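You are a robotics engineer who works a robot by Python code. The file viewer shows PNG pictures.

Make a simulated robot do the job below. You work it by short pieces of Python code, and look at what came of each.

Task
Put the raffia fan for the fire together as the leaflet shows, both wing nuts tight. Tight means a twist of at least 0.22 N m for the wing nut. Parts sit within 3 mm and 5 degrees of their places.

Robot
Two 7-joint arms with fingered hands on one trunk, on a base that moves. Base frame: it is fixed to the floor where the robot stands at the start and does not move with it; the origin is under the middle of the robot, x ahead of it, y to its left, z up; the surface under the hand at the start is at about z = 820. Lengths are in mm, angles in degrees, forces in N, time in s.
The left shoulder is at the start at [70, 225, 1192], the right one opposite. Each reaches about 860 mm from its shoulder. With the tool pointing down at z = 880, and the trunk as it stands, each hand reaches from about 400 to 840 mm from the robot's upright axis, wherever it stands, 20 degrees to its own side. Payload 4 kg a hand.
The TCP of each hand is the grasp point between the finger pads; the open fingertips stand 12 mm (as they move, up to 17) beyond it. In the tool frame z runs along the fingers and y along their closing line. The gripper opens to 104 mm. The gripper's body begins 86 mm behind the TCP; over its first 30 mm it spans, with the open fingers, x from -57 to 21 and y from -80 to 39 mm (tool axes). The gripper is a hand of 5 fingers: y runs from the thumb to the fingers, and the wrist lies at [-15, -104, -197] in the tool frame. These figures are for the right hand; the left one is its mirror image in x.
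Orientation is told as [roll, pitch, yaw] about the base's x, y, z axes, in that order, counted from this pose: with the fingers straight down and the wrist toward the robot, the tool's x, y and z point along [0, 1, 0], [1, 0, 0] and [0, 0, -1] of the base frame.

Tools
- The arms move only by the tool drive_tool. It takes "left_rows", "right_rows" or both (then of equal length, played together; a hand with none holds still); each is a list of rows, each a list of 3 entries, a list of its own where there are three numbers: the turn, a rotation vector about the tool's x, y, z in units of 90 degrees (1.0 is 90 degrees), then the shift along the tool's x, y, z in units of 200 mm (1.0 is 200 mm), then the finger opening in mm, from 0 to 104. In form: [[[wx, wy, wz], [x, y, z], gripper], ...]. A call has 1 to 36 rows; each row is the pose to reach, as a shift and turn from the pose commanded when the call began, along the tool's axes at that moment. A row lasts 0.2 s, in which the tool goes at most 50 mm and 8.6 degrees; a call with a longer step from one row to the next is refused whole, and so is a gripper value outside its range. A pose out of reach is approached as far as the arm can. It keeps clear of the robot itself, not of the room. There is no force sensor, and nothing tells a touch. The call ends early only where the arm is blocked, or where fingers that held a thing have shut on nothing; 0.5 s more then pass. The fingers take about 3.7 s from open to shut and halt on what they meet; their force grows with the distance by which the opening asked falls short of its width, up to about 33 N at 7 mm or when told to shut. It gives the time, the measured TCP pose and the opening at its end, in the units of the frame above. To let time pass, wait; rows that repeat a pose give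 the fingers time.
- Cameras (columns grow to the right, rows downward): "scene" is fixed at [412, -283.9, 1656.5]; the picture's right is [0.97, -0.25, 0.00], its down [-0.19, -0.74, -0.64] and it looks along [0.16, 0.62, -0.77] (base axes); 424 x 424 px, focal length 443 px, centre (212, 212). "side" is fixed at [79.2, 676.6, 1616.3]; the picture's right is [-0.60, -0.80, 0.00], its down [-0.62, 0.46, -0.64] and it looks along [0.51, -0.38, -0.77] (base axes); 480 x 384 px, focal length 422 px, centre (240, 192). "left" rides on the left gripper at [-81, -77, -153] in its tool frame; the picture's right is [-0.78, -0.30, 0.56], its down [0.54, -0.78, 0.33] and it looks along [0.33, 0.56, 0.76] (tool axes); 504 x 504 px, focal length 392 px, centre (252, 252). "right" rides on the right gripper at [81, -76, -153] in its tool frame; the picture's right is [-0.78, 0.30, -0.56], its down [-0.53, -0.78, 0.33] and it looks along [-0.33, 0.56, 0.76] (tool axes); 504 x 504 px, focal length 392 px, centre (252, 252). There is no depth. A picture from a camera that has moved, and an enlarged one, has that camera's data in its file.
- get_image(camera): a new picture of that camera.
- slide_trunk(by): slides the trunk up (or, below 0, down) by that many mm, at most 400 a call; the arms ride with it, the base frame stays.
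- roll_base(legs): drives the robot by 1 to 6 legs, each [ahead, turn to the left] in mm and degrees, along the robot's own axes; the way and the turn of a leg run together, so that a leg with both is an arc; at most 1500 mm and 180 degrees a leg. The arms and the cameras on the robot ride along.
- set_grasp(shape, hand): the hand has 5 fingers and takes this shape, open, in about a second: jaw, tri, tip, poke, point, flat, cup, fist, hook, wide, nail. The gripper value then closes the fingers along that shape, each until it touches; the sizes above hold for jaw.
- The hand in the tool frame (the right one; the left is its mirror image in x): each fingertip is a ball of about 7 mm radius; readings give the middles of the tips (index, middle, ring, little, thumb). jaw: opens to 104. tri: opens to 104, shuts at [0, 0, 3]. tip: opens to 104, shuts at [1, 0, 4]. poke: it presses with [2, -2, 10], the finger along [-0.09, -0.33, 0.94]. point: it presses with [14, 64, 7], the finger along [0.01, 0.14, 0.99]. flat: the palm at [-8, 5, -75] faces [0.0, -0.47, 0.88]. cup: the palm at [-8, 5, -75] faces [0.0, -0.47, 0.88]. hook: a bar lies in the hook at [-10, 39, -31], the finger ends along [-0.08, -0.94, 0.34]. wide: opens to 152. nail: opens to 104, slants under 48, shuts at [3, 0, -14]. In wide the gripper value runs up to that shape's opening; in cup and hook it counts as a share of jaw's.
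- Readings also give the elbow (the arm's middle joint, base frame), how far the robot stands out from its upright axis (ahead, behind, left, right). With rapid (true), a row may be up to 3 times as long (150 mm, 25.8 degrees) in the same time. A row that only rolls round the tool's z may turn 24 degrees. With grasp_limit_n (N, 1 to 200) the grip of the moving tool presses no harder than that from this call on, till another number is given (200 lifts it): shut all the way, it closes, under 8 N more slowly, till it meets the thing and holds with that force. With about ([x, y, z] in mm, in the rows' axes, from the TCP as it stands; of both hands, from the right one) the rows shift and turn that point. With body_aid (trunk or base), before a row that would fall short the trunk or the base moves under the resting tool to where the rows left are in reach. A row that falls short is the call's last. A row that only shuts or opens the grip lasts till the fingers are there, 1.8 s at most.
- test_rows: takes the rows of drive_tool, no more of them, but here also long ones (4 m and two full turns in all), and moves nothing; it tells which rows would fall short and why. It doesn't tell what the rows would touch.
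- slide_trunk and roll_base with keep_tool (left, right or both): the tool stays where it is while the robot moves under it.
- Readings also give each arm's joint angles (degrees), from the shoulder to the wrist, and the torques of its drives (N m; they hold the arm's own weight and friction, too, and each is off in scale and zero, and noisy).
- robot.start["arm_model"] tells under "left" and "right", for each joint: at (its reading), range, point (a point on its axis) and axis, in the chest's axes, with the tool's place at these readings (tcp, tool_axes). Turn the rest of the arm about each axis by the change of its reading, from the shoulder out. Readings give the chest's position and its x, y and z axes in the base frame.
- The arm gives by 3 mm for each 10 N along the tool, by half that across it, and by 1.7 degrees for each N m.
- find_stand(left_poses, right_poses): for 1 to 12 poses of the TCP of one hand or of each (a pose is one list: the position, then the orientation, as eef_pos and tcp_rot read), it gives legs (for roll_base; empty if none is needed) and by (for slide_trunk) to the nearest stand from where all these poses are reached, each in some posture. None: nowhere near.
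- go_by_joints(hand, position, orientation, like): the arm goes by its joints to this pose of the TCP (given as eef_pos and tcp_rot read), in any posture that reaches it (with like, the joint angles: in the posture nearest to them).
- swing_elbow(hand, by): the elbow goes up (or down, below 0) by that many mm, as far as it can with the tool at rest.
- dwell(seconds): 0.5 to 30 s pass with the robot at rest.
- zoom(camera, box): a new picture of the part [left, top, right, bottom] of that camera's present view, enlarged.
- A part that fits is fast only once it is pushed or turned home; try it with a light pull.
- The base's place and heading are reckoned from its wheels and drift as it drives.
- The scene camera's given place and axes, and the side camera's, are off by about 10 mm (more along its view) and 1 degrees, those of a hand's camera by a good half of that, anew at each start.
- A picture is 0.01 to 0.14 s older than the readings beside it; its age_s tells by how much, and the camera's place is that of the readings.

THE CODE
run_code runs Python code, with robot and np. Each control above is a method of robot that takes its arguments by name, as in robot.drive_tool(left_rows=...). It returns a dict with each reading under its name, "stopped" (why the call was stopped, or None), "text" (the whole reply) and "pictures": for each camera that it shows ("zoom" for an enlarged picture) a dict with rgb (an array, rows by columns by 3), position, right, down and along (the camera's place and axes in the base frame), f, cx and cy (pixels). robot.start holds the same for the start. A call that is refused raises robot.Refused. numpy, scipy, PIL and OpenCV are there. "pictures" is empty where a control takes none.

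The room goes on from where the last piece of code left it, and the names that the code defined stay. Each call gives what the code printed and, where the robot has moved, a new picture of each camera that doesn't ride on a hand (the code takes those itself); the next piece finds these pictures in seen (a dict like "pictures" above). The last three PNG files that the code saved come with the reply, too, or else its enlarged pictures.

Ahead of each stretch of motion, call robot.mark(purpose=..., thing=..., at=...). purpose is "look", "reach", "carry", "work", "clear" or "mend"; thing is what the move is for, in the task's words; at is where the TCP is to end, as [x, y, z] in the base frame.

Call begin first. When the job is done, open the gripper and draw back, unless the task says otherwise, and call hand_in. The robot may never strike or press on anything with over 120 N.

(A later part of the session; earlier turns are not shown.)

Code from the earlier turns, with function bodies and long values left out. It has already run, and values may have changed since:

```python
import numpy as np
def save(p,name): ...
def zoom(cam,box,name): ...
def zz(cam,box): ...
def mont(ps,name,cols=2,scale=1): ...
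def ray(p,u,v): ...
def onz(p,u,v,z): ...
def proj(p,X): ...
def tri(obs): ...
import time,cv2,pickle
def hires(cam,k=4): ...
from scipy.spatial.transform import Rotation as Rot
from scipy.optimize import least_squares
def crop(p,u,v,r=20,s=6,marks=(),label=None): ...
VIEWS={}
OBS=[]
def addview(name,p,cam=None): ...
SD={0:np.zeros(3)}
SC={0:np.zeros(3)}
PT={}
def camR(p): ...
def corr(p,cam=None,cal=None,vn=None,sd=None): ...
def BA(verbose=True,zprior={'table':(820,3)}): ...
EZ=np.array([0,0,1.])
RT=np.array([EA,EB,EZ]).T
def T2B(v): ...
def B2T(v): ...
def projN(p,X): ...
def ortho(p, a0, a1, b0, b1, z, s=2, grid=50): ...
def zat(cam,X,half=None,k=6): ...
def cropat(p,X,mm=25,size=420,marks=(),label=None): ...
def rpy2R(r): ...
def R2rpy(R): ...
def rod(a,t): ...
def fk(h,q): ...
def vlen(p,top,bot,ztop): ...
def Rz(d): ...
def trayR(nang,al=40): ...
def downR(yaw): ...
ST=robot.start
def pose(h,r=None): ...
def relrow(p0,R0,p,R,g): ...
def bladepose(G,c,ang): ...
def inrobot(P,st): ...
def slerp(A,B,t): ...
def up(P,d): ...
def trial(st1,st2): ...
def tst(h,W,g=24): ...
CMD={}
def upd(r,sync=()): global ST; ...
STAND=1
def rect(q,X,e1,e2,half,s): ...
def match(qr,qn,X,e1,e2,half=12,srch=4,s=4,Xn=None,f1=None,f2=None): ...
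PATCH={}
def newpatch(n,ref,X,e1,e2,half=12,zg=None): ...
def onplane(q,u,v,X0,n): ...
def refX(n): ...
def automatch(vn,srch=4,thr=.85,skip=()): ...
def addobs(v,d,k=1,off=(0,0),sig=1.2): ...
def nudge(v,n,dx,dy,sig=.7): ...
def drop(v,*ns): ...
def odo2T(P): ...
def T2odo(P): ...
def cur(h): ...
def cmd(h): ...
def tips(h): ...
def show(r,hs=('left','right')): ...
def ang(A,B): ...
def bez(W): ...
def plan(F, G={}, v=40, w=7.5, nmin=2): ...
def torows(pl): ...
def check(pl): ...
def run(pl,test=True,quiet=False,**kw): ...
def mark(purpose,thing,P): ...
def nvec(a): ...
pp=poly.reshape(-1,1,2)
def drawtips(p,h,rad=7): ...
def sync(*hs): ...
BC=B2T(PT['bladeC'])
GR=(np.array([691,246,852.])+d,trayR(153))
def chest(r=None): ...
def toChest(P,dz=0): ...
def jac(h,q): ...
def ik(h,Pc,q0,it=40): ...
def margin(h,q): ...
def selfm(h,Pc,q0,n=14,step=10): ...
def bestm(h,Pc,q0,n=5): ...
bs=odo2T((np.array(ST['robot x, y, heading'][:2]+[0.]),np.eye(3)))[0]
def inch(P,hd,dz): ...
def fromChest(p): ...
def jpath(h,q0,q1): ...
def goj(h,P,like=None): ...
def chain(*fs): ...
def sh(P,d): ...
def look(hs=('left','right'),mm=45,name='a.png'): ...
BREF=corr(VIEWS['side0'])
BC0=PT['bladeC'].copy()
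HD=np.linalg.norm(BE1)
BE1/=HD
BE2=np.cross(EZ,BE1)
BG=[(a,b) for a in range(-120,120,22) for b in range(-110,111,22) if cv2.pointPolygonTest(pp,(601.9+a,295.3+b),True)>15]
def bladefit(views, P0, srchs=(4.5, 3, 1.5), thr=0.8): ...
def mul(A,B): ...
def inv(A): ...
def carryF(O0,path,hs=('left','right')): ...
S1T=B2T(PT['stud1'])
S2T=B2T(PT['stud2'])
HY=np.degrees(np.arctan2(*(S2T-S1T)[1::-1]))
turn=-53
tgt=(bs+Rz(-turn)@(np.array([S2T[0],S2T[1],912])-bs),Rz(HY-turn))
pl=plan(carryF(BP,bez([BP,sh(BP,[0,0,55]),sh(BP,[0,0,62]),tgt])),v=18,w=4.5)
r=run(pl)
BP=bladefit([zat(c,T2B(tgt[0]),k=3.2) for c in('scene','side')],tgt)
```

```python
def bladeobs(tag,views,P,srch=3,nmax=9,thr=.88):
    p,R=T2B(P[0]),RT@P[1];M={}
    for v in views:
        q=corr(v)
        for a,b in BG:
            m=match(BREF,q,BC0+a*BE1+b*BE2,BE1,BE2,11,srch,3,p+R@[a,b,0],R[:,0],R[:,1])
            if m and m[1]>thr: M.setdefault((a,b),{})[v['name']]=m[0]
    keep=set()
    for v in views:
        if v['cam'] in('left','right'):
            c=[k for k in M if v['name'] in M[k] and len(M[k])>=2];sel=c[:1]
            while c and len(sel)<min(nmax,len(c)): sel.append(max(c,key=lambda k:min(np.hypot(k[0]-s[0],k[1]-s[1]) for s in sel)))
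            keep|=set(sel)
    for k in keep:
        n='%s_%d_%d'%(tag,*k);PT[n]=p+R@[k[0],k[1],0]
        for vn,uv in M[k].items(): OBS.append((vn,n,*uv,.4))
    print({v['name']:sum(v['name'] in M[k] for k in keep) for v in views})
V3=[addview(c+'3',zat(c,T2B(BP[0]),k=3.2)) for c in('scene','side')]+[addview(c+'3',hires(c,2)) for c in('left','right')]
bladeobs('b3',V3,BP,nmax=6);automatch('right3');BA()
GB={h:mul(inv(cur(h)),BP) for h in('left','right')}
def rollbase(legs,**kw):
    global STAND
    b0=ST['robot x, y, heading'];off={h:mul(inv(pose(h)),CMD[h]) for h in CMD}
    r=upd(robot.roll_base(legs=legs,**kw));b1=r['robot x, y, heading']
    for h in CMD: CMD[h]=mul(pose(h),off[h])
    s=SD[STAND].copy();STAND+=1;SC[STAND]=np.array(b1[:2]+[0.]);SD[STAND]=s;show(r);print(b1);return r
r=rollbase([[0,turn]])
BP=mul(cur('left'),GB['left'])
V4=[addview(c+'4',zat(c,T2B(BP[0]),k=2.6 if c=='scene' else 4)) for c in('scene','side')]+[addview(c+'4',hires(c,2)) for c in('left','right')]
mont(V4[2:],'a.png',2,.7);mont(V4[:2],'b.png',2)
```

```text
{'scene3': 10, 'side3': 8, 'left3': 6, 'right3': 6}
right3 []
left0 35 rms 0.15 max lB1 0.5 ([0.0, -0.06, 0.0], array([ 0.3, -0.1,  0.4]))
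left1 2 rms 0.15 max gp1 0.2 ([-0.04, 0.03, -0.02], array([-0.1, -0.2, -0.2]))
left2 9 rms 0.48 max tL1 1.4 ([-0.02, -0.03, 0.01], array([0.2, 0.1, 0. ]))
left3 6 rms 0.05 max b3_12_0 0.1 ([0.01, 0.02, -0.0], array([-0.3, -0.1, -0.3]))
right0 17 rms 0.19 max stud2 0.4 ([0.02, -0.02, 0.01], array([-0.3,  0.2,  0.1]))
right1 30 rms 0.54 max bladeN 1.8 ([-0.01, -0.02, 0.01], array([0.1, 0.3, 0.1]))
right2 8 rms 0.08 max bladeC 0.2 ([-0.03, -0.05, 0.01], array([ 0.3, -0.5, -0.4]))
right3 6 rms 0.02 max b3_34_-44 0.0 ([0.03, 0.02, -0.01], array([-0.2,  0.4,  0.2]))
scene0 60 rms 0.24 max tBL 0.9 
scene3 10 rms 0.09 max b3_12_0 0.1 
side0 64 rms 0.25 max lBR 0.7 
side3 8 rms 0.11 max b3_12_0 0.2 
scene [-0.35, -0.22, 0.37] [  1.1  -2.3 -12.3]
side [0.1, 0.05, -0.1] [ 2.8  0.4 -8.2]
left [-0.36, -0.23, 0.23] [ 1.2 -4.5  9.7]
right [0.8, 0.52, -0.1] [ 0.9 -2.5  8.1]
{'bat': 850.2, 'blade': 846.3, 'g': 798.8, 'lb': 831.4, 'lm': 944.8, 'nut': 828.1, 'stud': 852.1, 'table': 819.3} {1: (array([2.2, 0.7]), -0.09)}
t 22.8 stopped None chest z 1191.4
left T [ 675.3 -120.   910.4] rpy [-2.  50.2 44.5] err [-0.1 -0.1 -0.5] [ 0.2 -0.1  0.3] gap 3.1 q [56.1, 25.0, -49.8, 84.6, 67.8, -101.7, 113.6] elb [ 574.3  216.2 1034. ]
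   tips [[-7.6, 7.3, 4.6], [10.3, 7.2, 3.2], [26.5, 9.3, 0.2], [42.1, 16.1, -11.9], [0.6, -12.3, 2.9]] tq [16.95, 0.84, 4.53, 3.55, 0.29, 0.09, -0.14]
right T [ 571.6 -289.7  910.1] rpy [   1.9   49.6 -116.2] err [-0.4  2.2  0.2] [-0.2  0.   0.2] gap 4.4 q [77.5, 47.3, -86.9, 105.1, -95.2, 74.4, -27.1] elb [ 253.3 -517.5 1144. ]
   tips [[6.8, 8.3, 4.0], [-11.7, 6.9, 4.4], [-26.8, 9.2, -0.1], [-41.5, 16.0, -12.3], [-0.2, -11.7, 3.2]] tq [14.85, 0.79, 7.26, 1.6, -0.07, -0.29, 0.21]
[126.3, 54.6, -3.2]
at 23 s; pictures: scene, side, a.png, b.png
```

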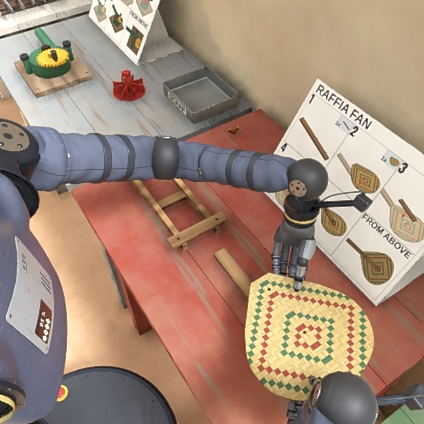

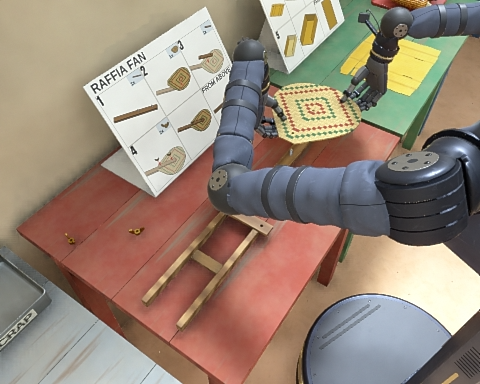

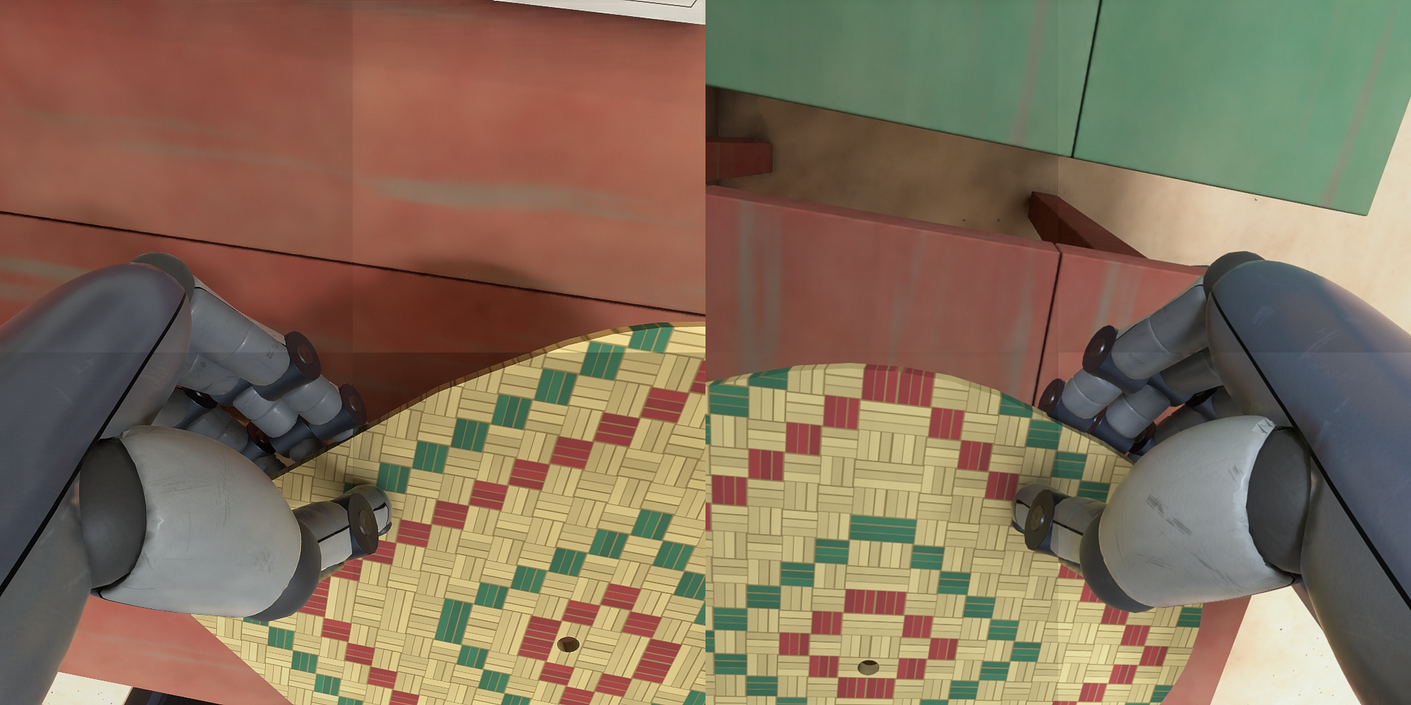

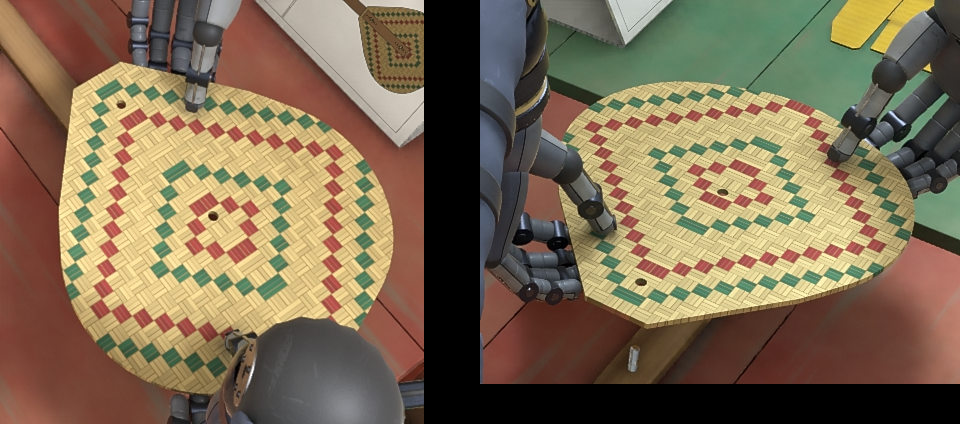

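```python
c=B2T(tri([(corr(V4[0]),213,216),(corr(V4[1]),242.5,192)])[0]);n=B2T(tri([(corr(V4[0]),121,104),(corr(V4[1]),161,282)])[0]);print(c,n,BP[0])
def rebase():
    global BREF,BC0,BE1,BE2,HD,S1T,S2T,HY
    BREF=corr(VIEWS['side0']);o={o[1]:o for o in OBS if o[0]=='side0'}
    BC0=PT['bladeC'].copy();BE1=PT['bladeC']-PT['bladeN'];HD=np.linalg.norm(BE1);BE1/=HD;BE1[2]=0;BE2=np.cross(EZ,BE1)
    S1T=B2T(PT['stud1']);S2T=B2T(PT['stud2']);HY=np.degrees(np.arctan2(*(S2T-S1T)[1::-1]))
rebase()
BP=bladefit(V4[:2],(c,Rz(np.degrees(np.arctan2(*(c-n)[1::-1])))))
bladeobs('b4',V4,BP,srch=7,nmax=6)
addobs('right4',dict(g1=(1073,157),tR1=(1060,252)),1/.7,(705.6,0),2)
BA();rebase();BP=bladefit(V4[:2],BP);print(S1T,S2T,HY);show(ST)
```

```text
[ 620.5 -204.9  912.5] [621.  -99.8 912.2] [ 621.2 -202.6  913.8]
blade n [59, 59] med 0.10 C [ 620.5 -205.1  912.3] N [ 621.2 -100.1  911.7] rpy [  0.1  -0.3 -90.4]
{'scene4': 10, 'side4': 10, 'left4': 6, 'right4': 6}
left0 35 rms 0.15 max bladeC 0.5 ([0.01, -0.06, -0.0], array([ 0.2, -0.1,  0.5]))
left1 2 rms 0.16 max gp1 0.2 ([-0.04, 0.04, -0.01], array([-0.1, -0.2, -0.2]))
left2 9 rms 0.48 max tL1 1.4 ([-0.03, -0.04, 0.0], array([ 0.3, -0. ,  0.2]))
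left3 6 rms 0.06 max b3_12_0 0.1 ([-0.01, 0.02, -0.0], array([-0.3, -0.3, -0.1]))
left4 6 rms 0.04 max b4_12_0 0.1 ([0.03, -0.03, 0.01], array([ 0.3,  0.1, -0.4]))
right0 17 rms 0.20 max stud2 0.4 ([0.03, -0.01, 0.01], array([-0.2,  0.1, -0.1]))
right1 30 rms 0.55 max bladeN 1.8 ([-0.01, -0.01, 0.02], array([0.1, 0.4, 0. ]))
right2 8 rms 0.09 max bladeC 0.2 ([-0.02, -0.06, 0.01], array([ 0.2, -0.4, -0.6]))
right3 6 rms 0.02 max b3_34_-44 0.0 ([0.03, 0.01, -0.01], array([-0.1,  0.5,  0.1]))
right4 8 rms 0.65 max tR1 1.7 ([0.02, 0.03, 0.02], array([-0.3, -0.1,  0.7]))
scene0 60 rms 0.25 max tBL 1.0 
scene3 10 rms 0.09 max b3_12_0 0.2 
scene4 10 rms 0.10 max b4_78_22 0.2 
side0 64 rms 0.27 max g3 0.9 
side3 8 rms 0.11 max b3_-76_-22 0.2 
side4 10 rms 0.12 max b4_12_-88 0.2 
scene [-0.34, -0.16, 0.38] [  0.   -2.2 -13.3]
side [0.1, 0.06, -0.09] [ 2.7  0.1 -9.2]
left [-0.35, -0.26, 0.24] [ 1.1 -4.6  9.3]
right [0.82, 0.52, -0.08] [ 1.4 -2.3  7.4]
{'bat': 850.5, 'blade': 846.6, 'g': 800.0, 'lb': 831.7, 'lm': 945.3, 'nut': 828.4, 'stud': 852.4, 'table': 819.6} {1: (array([2.1, 1. ]), -0.1), 2: (array([1.8, 0.3]), -0.28)}
blade n [59, 59] med 0.04 C [ 620.3 -205.3  912.7] N [ 621.  -100.2  912.1] rpy [  0.1  -0.3 -90.4]
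[ 621.  -104.5  852.4] [ 620.8 -209.1  852.5] -90.08214467300218
t 22.8 stopped None chest z 1191.4
left T [ 674.4 -121.9  910.4] rpy [-2.  50.2 44.3] err [-0.1 -0.1 -0.5] [ 0.2 -0.1  0.3] gap 3.1 q [56.1, 25.0, -49.8, 84.6, 67.8, -101.7, 113.6] elb [ 574.3  216.2 1034. ]
   tips [[-7.6, 7.3, 4.6], [10.3, 7.2, 3.2], [26.5, 9.3, 0.2], [42.1, 16.1, -11.9], [0.6, -12.3, 2.9]] tq [16.95, 0.84, 4.53, 3.55, 0.29, 0.09, -0.14]
right T [ 570.2 -291.3  910.1] rpy [   1.9   49.6 -116.4] err [-0.4  2.2  0.2] [-0.2  0.   0.2] gap 4.4 q [77.5, 47.3, -86.9, 105.1, -95.2, 74.4, -27.1] elb [ 253.3 -517.5 1144. ]
   tips [[6.8, 8.3, 4.0], [-11.7, 6.9, 4.4], [-26.8, 9.2, -0.1], [-41.5, 16.0, -12.3], [-0.2, -11.7, 3.2]] tq [14.85, 0.79, 7.26, 1.6, -0.07, -0.29, 0.21]
at 23 s; pictures: none, as the robot has not moved
```

```python
def btgt(z):
    m=(S1T+S2T)/2;return (np.array([m[0],m[1],z])+Rz(HY)@[HD/2,0,0],Rz(HY))
tgt=btgt(859.5)
r=run(plan(carryF(BP,bez([BP,tgt])),v=14))
def bviews(P): return [zat(c,T2B(P[0]),k=2.8 if c=='scene' else 4.5) for c in('scene','side')]
vs=bviews(tgt);BP=bladefit(vs,tgt);print(tgt[0],S1T,S2T);mont(vs,'a.png',2,1.5)
```

```text
t 24.6 stopped None chest z 1191.4
left T [ 674.9 -124.3  856. ] rpy [-1.6 49.9 45. ] err [ 0.3  1.2 -2.1] [ 0.3 -0.2  0.4] gap 4.9 q [52.1, 23.9, -51.7, 81.1, 64.1, -96.3, 111.1] elb [ 561.4  215.4 1012.5]
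   tips [[-6.0, 7.2, 4.6], [10.3, 7.2, 3.2], [28.0, 9.6, 0.6], [42.1, 16.1, -11.9], [0.6, -12.3, 2.9]] tq [16.62, 1.43, 4.41, 4.59, -0.02, -0.05, -0.05]
right T [ 571.  -295.   857.6] rpy [   1.9   49.6 -116.3] err [-0.7  2.8  1.3] [-0.5 -0.   0. ] gap 4.3 q [72.3, 46.3, -89.0, 101.6, -99.4, 69.2, -29.2] elb [ 253.3 -515.9 1118.5]
   tips [[6.8, 8.3, 4.0], [-11.7, 6.9, 4.4], [-26.8, 9.2, -0.1], [-41.5, 16.0, -12.3], [-0.2, -11.7, 3.2]] tq [14.75, 2.29, 6.75, 2.18, -0.19, -0.02, 0.26]
blade n [60, 59] med 0.03 C [ 620.4 -208.6  859.6] N [ 620.3 -103.6  859. ] rpy [  0.   -0.3 -90. ]
[ 620.8 -209.3  859.5] [ 621.  -104.5  852.4] [ 620.8 -209.1  852.5]
at 25 s; pictures: scene, side, a.png
```

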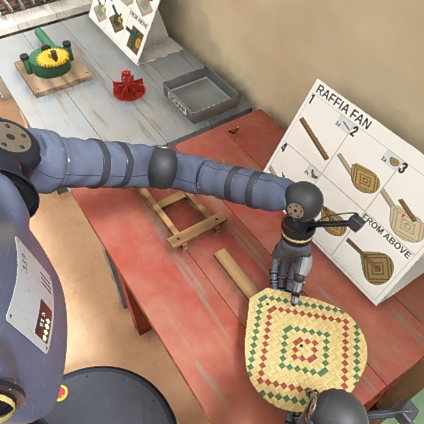

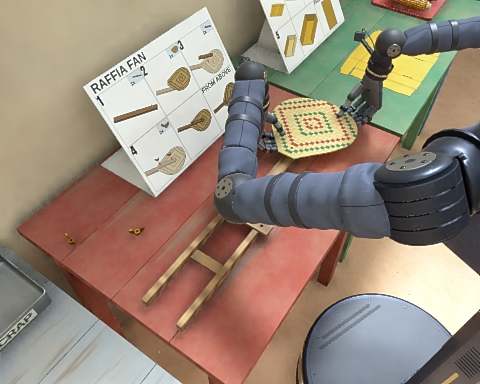

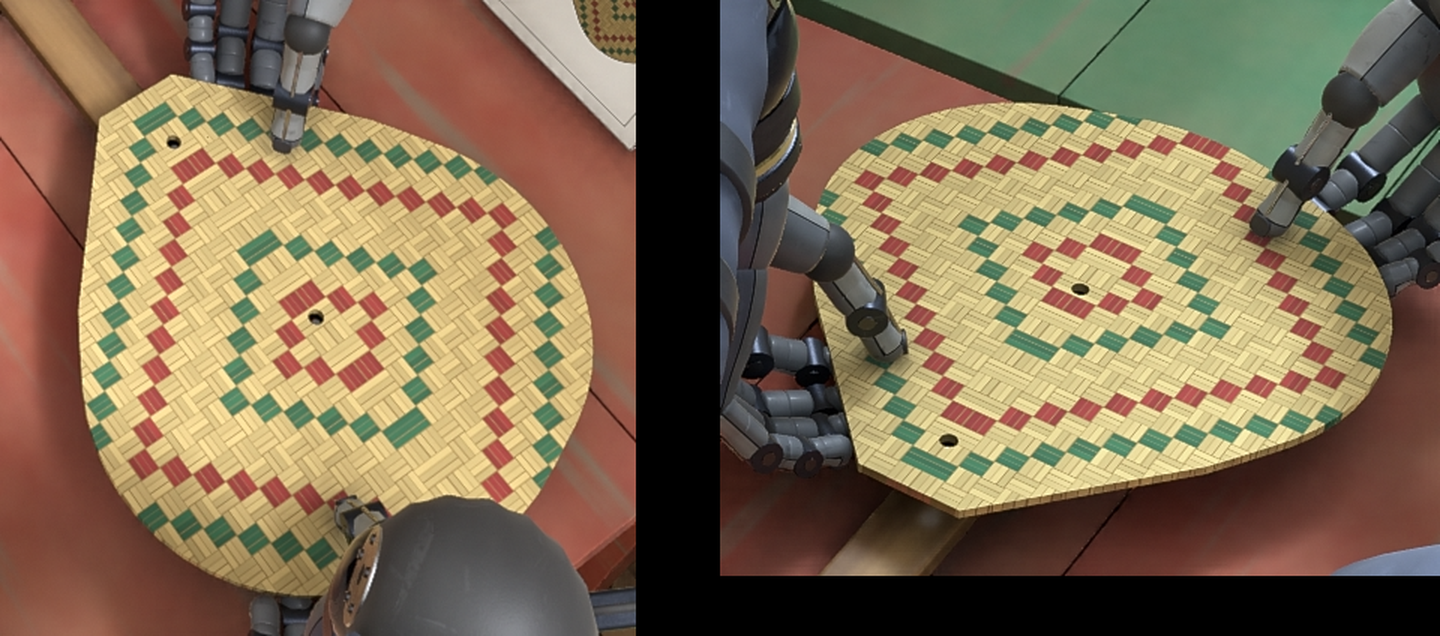

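```python
tgt=btgt(847)
r=run(plan(carryF(BP,bez([BP,btgt(858.5),btgt(858),btgt(857),tgt])),v=4))
vs=bviews(tgt);BP=bladefit(vs,tgt);print(tgt[0],S1T,S2T);mont(vs,'a.png',2,1.5);print(tips('left'),tips('right'))
```

```text
t 25.9 stopped None chest z 1191.4
left T [ 675.5 -124.4  844.5] rpy [-1.4 49.6 45.2] err [ 0.3  1.9 -1.4] [ 0.3 -0.4  0.6] gap 5.5 q [51.5, 23.4, -52.2, 79.7, 63.2, -95.1, 110.3] elb [ 563.   217.4 1008.8]
   tips [[-5.9, 6.7, 3.0], [10.3, 7.2, 3.2], [28.0, 9.6, 0.6], [42.1, 16.1, -11.9], [1.9, -11.5, 3.2]] tq [16.84, 0.02, 4.38, 4.1, 0.1, 0.22, -0.08]
right T [ 571.8 -295.4  843.7] rpy [   1.7   50.2 -116.3] err [-0.2  2.9  0.5] [-0.2 -0.2  0.3] gap 4.3 q [70.8, 46.0, -89.3, 100.2, -99.9, 67.6, -30.5] elb [ 251.5 -514.4 1111.5]
   tips [[6.8, 8.3, 4.0], [-11.7, 6.9, 4.4], [-26.8, 9.2, -0.1], [-41.5, 16.0, -12.3], [-0.2, -11.7, 3.2]] tq [14.65, 2.6, 6.98, 2.38, -0.06, -0.13, 0.15]
blade n [61, 58] med 0.05 C [ 621.4 -209.2  846.6] N [ 621.6 -104.2  847.2] rpy [  0.1   0.3 -90.1]
[ 620.8 -209.3  847. ] [ 621.  -104.5  852.4] [ 620.8 -209.1  852.5]
[[ 681.3 -127.1  837.5]
 [ 669.7 -115.8  836.8]
 [ 659.4 -101.   836.4]
 [ 658.6  -81.3  839.3]
 [ 667.2 -130.2  851.2]] [[ 576.9 -300.7  834.9]
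 [ 561.  -291.   835.4]
 [ 545.4 -288.4  836.2]
 [ 525.9 -293.7  838.5]
 [ 576.1 -286.5  850.6]]
at 26 s; pictures: scene, side, a.png
```

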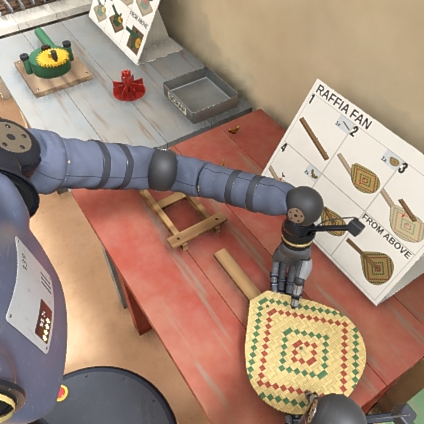

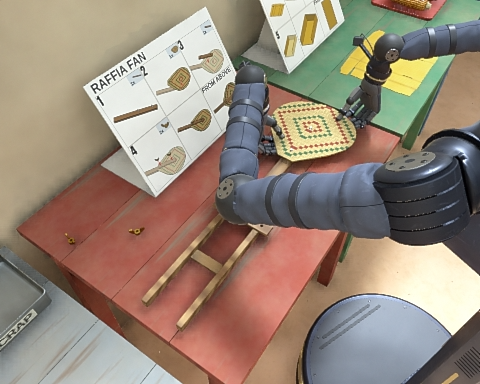

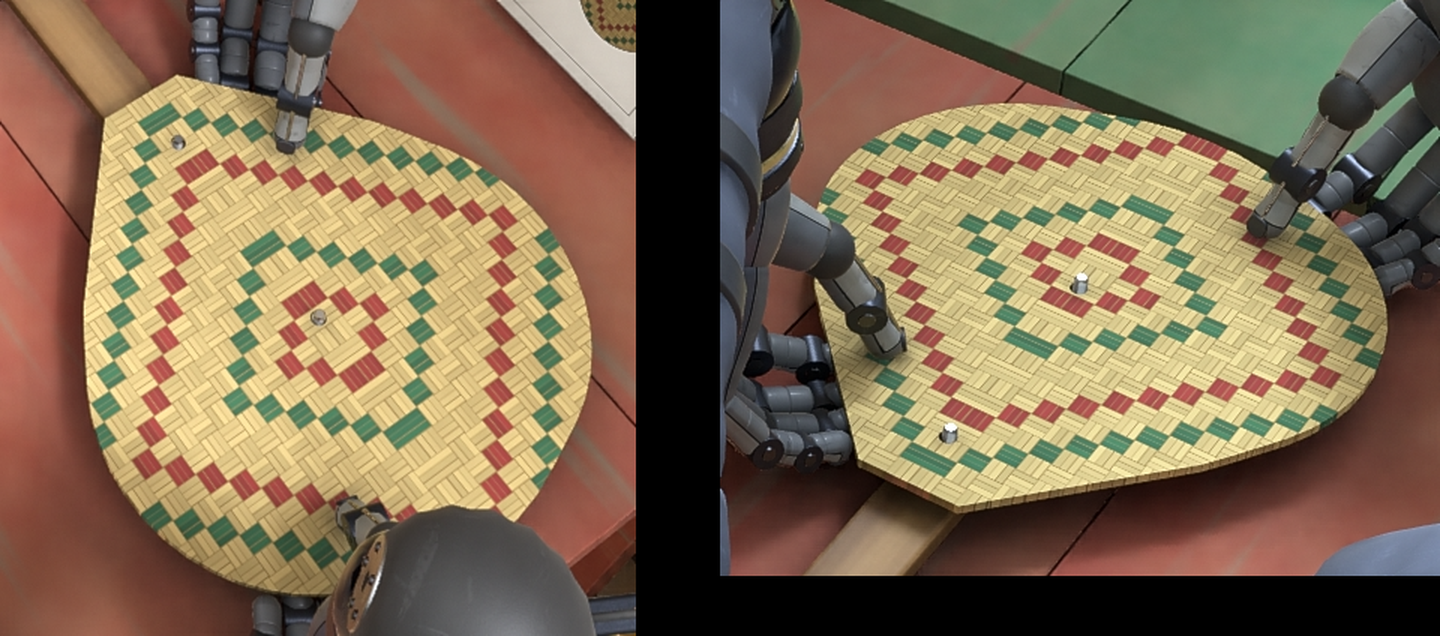

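```python
def outv(h):
    y=cmd(h)[1][:,1].copy();y[2]=0;return y/np.linalg.norm(y)
pl={}
for h,dz in(('left',-.5),('right',1.2)):
    P=cmd(h);o=outv(h)
    pl[h]=[(sh(P,[0,0,dz*k]),15) for k in(.5,1,1)]+[(sh(P,o*s+[0,0,dz+u]),15) for s,u in((3,0),(7,0),(11,0),(15,0),(20,0),(26,2),(32,8),(36,18),(38,26))]
mark('clear','fan blade',pl['right'][-1][0])
r=run(pl)
tgt=btgt(837);vs=bviews(tgt);BP=bladefit(vs,tgt);print(tgt[0],S1T,S2T);mont(vs,'a.png',2,1.5)
```

```text
t 29.5 stopped None chest z 1191.4
left T [700.9 -99.  870.8] rpy [-1.5 49.6 45.2] err [-1.4  0.6 -0.6] [ 0.2 -0.4  0.6] gap 14.7 q [53.8, 26.3, -49.7, 78.7, 65.6, -97.9, 106.7] elb [ 569.5  228.5 1023.9]
   tips [[-6.0, 14.8, 4.9], [11.4, 15.3, 4.1], [27.8, 15.3, 1.0], [42.5, 16.5, -12.1], [1.6, -16.2, 2.7]] tq [16.87, 1.07, 4.48, 4.11, 0.44, 0.1, -0.11]
right T [ 554.  -328.9  871.6] rpy [   1.7   50.2 -116.3] err [-0.7  3.3  1.2] [-0.2 -0.2  0.3] gap 13.9 q [72.6, 52.2, -87.3, 102.7, -96.3, 70.1, -34.8] elb [ 220.8 -528.8 1127.8]
   tips [[5.5, 15.3, 4.9], [-11.5, 14.5, 4.1], [-26.4, 14.7, 0.6], [-41.9, 18.2, -12.1], [0.2, -15.8, 3.0]] tq [14.1, 2.15, 7.22, 1.7, 0.03, -0.41, 0.18]
blade n [61, 61] med 0.03 C [ 620.5 -210.2  836.7] N [ 620.2 -105.2  836.6] rpy [ -0.1  -0.  -89.9]
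[ 620.8 -209.3  837. ] [ 621.  -104.5  852.4] [ 620.8 -209.1  852.5]
at 30 s; pictures: scene, side, a.png
```

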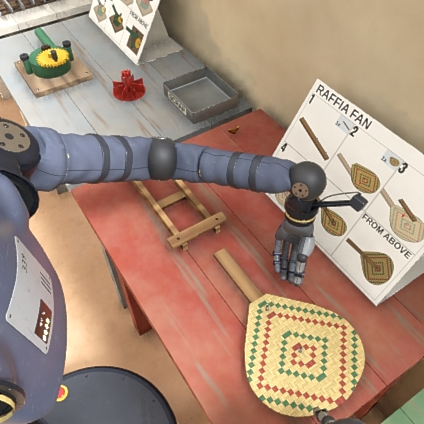

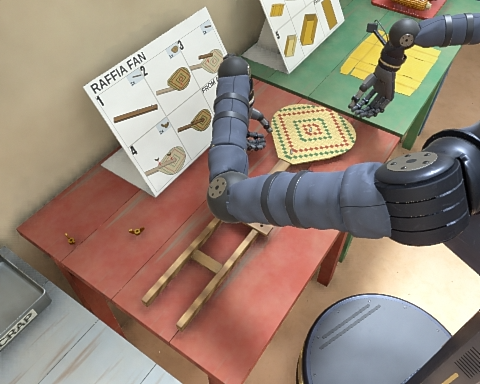

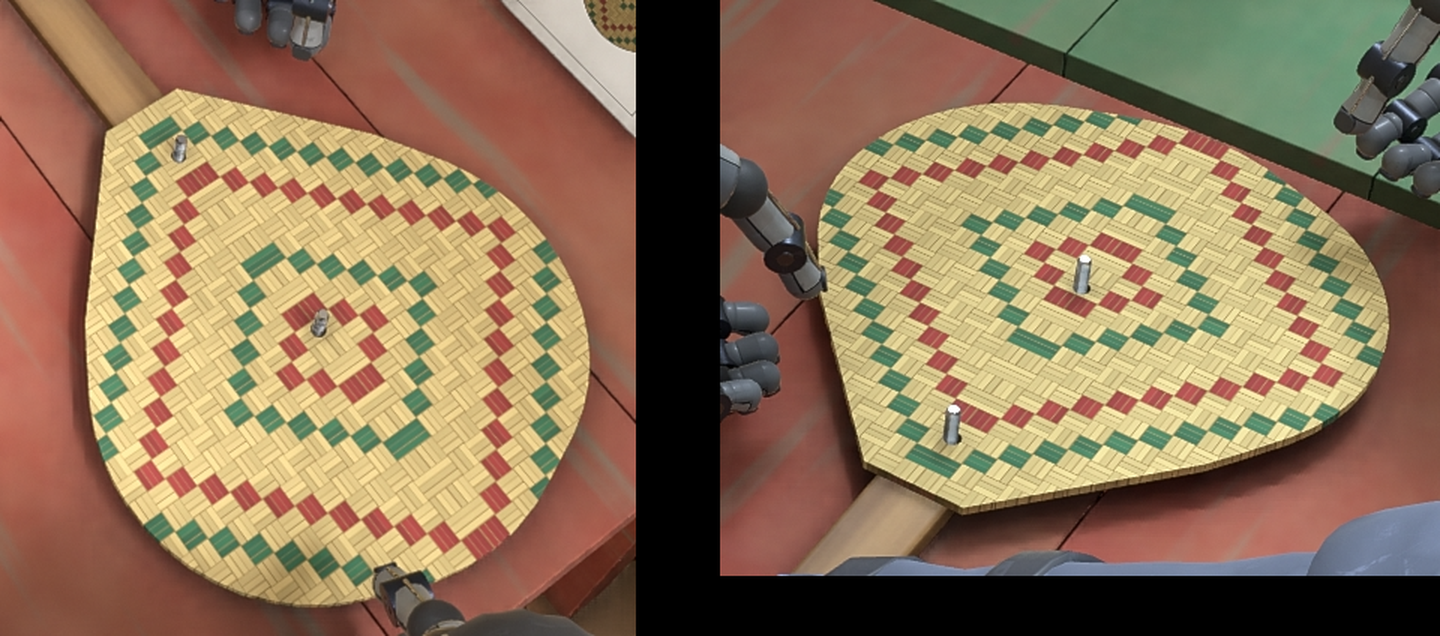

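```python
def sim(h,Ps,q0=None,every=3,ret=False):
    q=np.array(ST[h+'_joint angles'] if q0 is None else q0,float);mm=99
    for i,P in enumerate(Ps):
        q,e=ik(h,toChest(P),q);mm=min(mm,margin(h,q))
        if every and(i%every==every-1) or i==len(Ps)-1: print('  ',i,q.round(0),'m %.0f'%margin(h,q),'min %.0f'%mm,'el',fromChest(fk(h,q)[2][3]).round(0),'e %.3f'%e)
    return q
def seg(h,W,**k): return [P for P,g in plan({h:bez(W)},**k)[h]]
BTC=(B2T(PT['batF'])+B2T(PT['batN']))/2;d=B2T(PT['batF'])-B2T(PT['batN']);BTY=np.degrees(np.arctan2(d[1],d[0]));print(BTC,BTY,np.linalg.norm(d))
NA=B2T(PT['nutA']);NB=B2T(PT['nutB']);print(NA,NB)
for y in(90,-90):
    print('yaw',y)
    G=(BTC+[0,0,30],downR(y));M=((S1T+S2T)/2+[0,0,20],downR(0));N=(NB+[0,0,20],downR(-40));S=(S2T+[0,0,20],downR(0))
    q=sim('left',seg('left',[cmd('left'),sh(cmd('left'),[0,30,70]),sh(G,[0,0,50]),G]),every=0)
    q=sim('left',seg('left',[G,sh(G,[0,0,30]),sh(M,[0,0,30]),M]),q,0)
    q=sim('left',seg('left',[M,sh(M,[0,0,50]),sh(N,[0,0,80]),N]),q,0)
    q=sim('left',seg('left',[N,sh(N,[0,0,80]),sh(S,[0,0,50]),S]),q,0)
```

```text
[606.5 142.4 850.5] 0.04538644772710135 104.76106342741201
[891.  405.2 828.4] [786.4 303.2 828.4]
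yaw 90
   10 [  45.   46.  -57.  119.   56. -138.  170.] m -23 min -24 el [ 536.  339. 1027.] e 0.000
   13 [  70.   17.  -90.  104.   34. -100.  105.] m 15 min -24 el [ 597.  158. 1081.] e 0.000
   14 [ 69.  85. -93.  88. 107. -31. -27.] m 54 min 14 el [ 451.  483. 1173.] e 0.000
   15 [ 72.   9. -91.  93.  36. -98. 105.] m 17 min 16 el [ 588.  108. 1088.] e 0.000
yaw -90
   20 [ 20.  83. -38. 120. 102. -49. -46.] m 24 min 16 el [ 439.  488. 1149.] e 0.000
   13 [  42.    9.  -58.  104.    4. -110.   76.] m 5 min 4 el [512. 146. 954.] e 0.000
   14 [  9.  79. -24.  88.  95. -41. -24.] m 56 min 4 el [ 435.  486. 1127.] e 0.000
   15 [  46.    2.  -60.   93.    3. -108.   77.] m 7 min 5 el [510.  99. 967.] e 0.000
at 30 s; pictures: none, as the robot has not moved
```

```python
GBt=(np.array([BTC[0]-3,BTC[1],850.6]),downR(-90))
c0=cmd('left')
pl=plan({'left':chain(bez([c0,sh(c0,[0,25,55]),(GBt[0]+[0,0,95],slerp(c0,GBt,.95)[1]),sh(GBt,[0,0,28])]))},{'left':46},w=7.8)
pl['left']=pl['left'][:-1]+[(sh(GBt,[0,0,z]),46) for z in(26,14,5,0)]
print(len(pl['left']));sim('left',[P for P,g in pl['left']],every=5)
mark('reach','batten',GBt)
r=run(pl);look(('left',));print(tips('left'))
```

```text
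23
   4 [ 52.  40. -48.  96.  69. -96.  81.] m 19 min 16 el [ 563.  300. 1040.] e 0.000
   9 [ 45.  55. -44. 111.  73. -83.  45.] m 32 min 16 el [ 527.  382. 1060.] e 0.000
   14 [ 33.  72. -39. 120.  86. -65.   1.] m 24 min 16 el [ 473.  456. 1104.] e 0.000
   19 [ 20.  84. -39. 120. 101. -48. -46.] m 24 min 16 el [ 438.  488. 1150.] e 0.000
   22 [ 18.  81. -41. 118.  99. -46. -48.] m 26 min 16 el [ 440.  485. 1136.] e 0.000
t 34.6 stopped None chest z 1190.9
left T [602.5 142.5 850.6] rpy [  0.    0.1 -89.5] err [-1.   0.1  0. ] [0.1 0.  0.5] gap 45.0 q [18.4, 82.0, -41.5, 118.7, 98.7, -45.0, -46.6] elb [ 434.8  489.1 1139.4]
   tips [[-6.5, 30.0, 4.4], [11.1, 30.0, 3.6], [28.0, 30.1, 0.8], [43.0, 31.4, -12.1], [0.2, -29.7, 2.9]] tq [5.88, 11.13, 5.07, 2.94, 0.5, 0.63, -0.03]
[[596.2 112.4 846.1]
 [613.8 112.6 846.9]
 [630.7 112.6 849.7]
 [645.8 111.5 862.6]
 [602.4 172.2 847.8]]
at 35 s; pictures: scene, side, a.png
```

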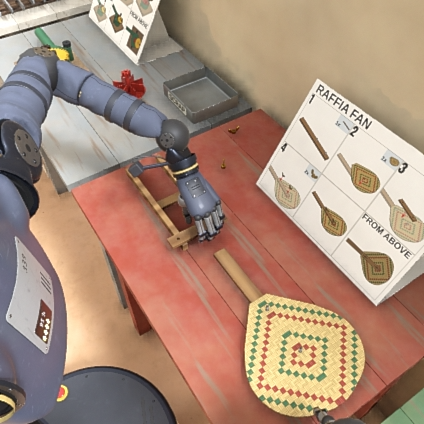

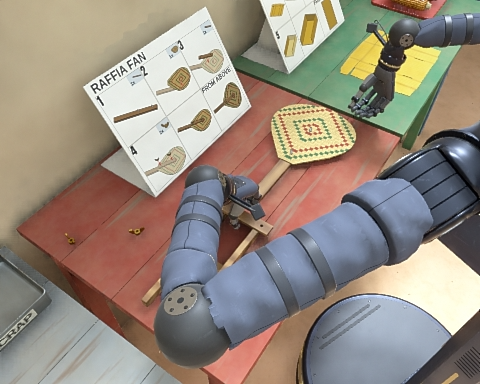

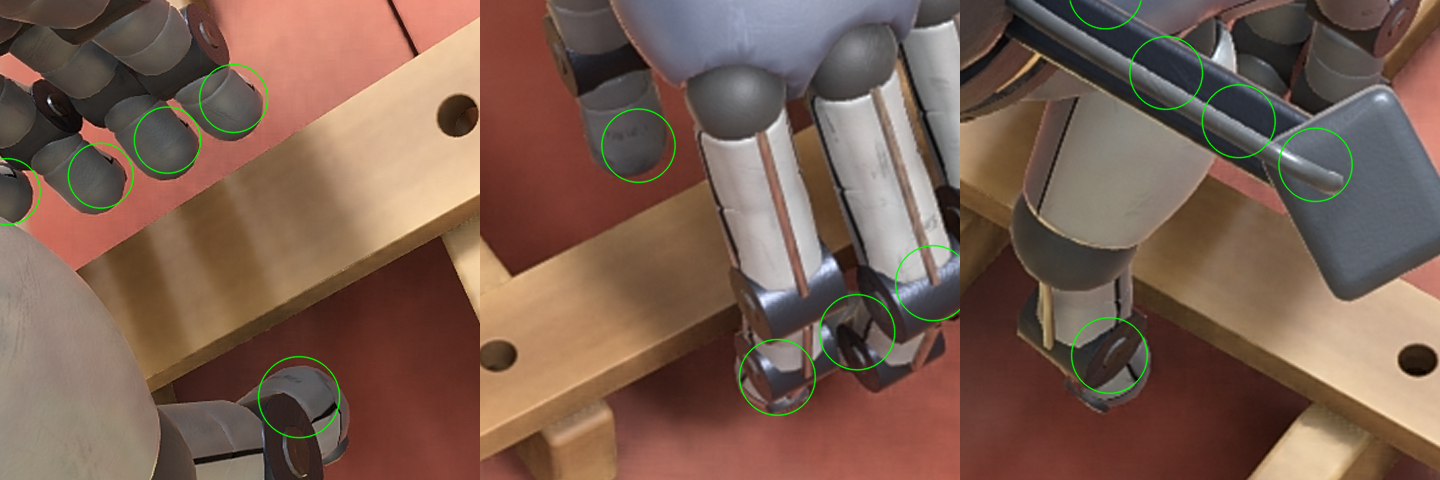

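```python
V5=addview('left5',hires('left',2))
r=run({'left':[(GBt,0)]},test=False,grasp_limit_n=12)
print(tips('left'))
V6=hires('left',2);mont([V5,V6],'b.png',2,.75)
hv=[cropat(zat(c,PT[n]),PT[n],25,400,[PT[n]]) for n in('batN','batF') for c in('scene','side')];mont(hv,'a.png',4)
```

```text
t 36.3 stopped None chest z 1190.9
left T [602.5 142.2 850.8] rpy [  0.    0.2 -89.5] err [-1.  -0.2  0.2] [0.2 0.  0.5] gap 21.6 q [18.5, 82.0, -41.5, 118.8, 98.6, -45.0, -46.4] elb [ 434.8  489.1 1139.4]
   tips [[-6.8, 18.6, 3.5], [11.3, 17.8, 2.8], [26.8, 16.7, 1.3], [43.3, 14.4, -12.3], [-0.8, -19.9, 3.1]] tq [5.72, 11.34, 5.03, 2.77, 0.6, 0.59, -0.13]
[[595.8 123.5 847.2]
 [613.9 124.5 847.9]
 [629.4 125.7 849.4]
 [645.9 128.1 863. ]
 [601.5 162.1 847.8]]
at 36 s; pictures: scene, side, b.png, a.png
```

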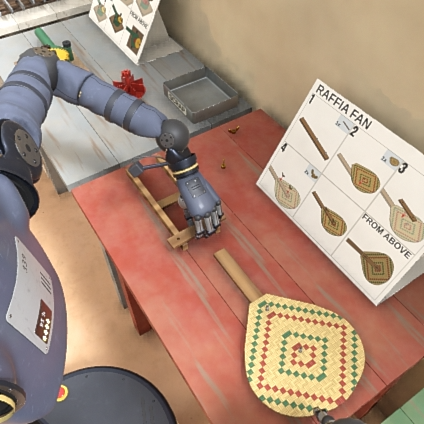

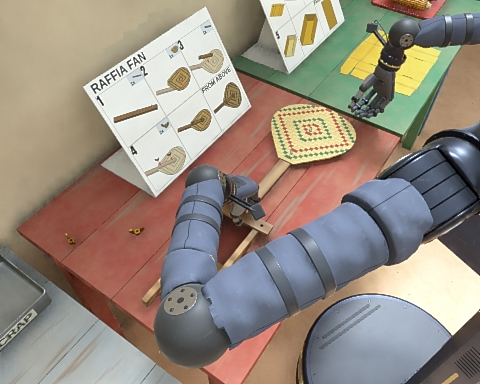

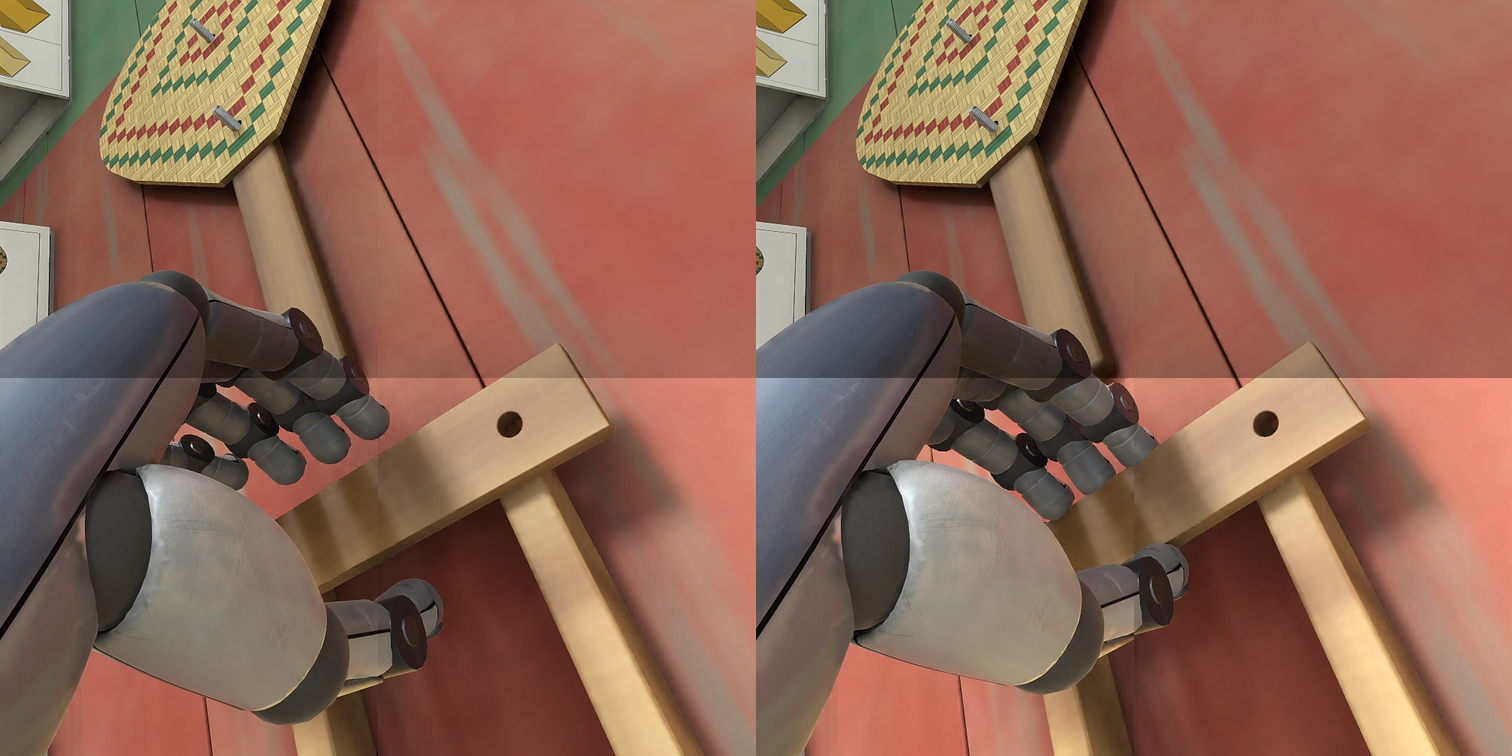

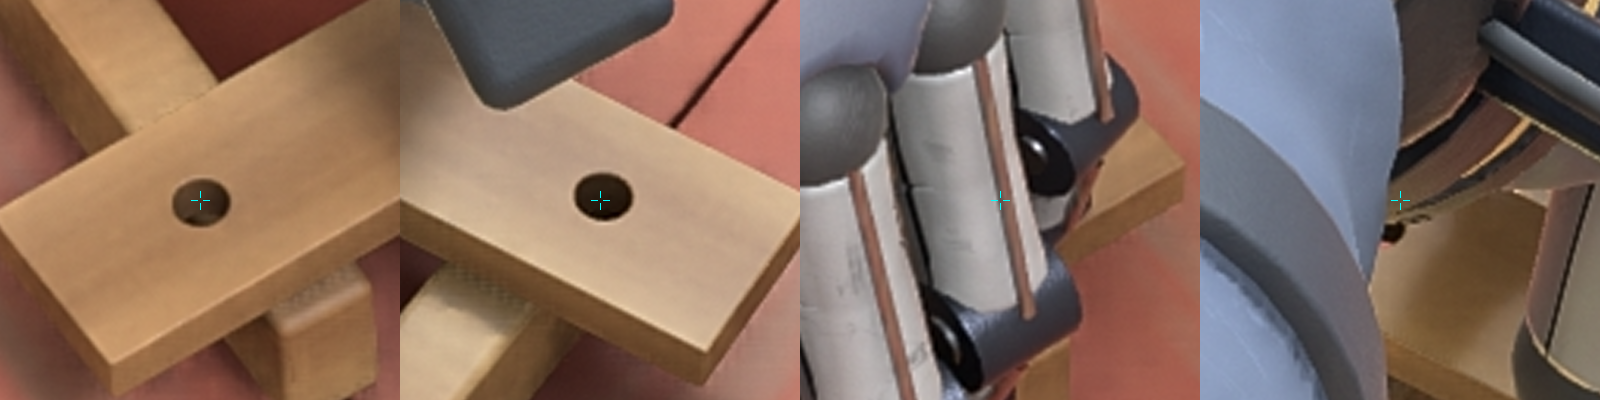

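```python
addobs('left5',dict(batN=(509.5,424.3)),1/.75,(0,0),.8)
V5f=[addview(v['cam']+'5',v) for v in vs];bladeobs('b5',V5f+[V5],BP,srch=5,nmax=6,thr=.8);automatch('left5')
OB=(BTC+[0,-.4,.2],Rz(BTY));GBAT=mul(inv(cmd('left')),OB)
def battgt(z):
    m=(S1T+S2T)/2;return (np.array([m[0],m[1],z]),Rz(HY+180))
tgt=battgt(868)
path=bez([OB,sh(OB,[0,0,55]),(slerp(OB,tgt,.5)[0]+[0,0,75],slerp(OB,tgt,.5)[1]),sh(tgt,[0,0,45]),tgt])
pl=plan(carryF(OB,path,('left',)),v=30,w=7.5);sim('left',[P for P,g in pl['left']],every=5)
mark('carry','batten',mul(battgt(851),inv(GBAT)))
r=run(pl)
V7=addview('left7',hires('left',3));mont([V7],'b.png',1)
OB=mul(cur('left'),GBAT);HL=104.6
hv=[cropat(zat(c,X),X,32,400,[X]) for X in(T2B(OB[0]+OB[1]@[s*HL/2,0,0]) for s in(-1,1)) for c in('scene','side')];mont(hv,'a.png',4)
```

```text
{'scene5': 6, 'side5': 6, 'left5': 6}
left5 ['lBR']
   4 [ 30.  68. -41. 131.  62. -59.  13.] m 13 min 13 el [ 475.  446. 1080.] e 0.000
   9 [ 41.  32. -52. 126.  24. -98.  57.] m 17 min 12 el [531. 273. 981.] e 0.000
   14 [  43.   10.  -60.  103.    6. -110.   78.] m 5 min 5 el [517. 147. 958.] e 0.000
t 39.7 stopped None chest z 1191.9
left T [ 620.1 -160.2  865.7] rpy [ 0.3 -0.4  0.2] err [-0.4 -0.4 -2.2] [ 0.3 -0.4  0.3] gap 20.8 q [42.4, 9.3, -60.4, 102.8, 4.3, -109.8, 77.8] elb [509.5 148.3 954.4]
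   tips [[-6.5, 17.1, 5.0], [10.2, 17.9, 3.9], [27.2, 16.5, 0.2], [43.3, 14.4, -12.3], [-0.1, -19.4, 2.7]] tq [13.42, -3.37, 3.24, 5.32, -0.58, 0.38, -0.1]
at 40 s; pictures: scene, side, b.png, a.png
```

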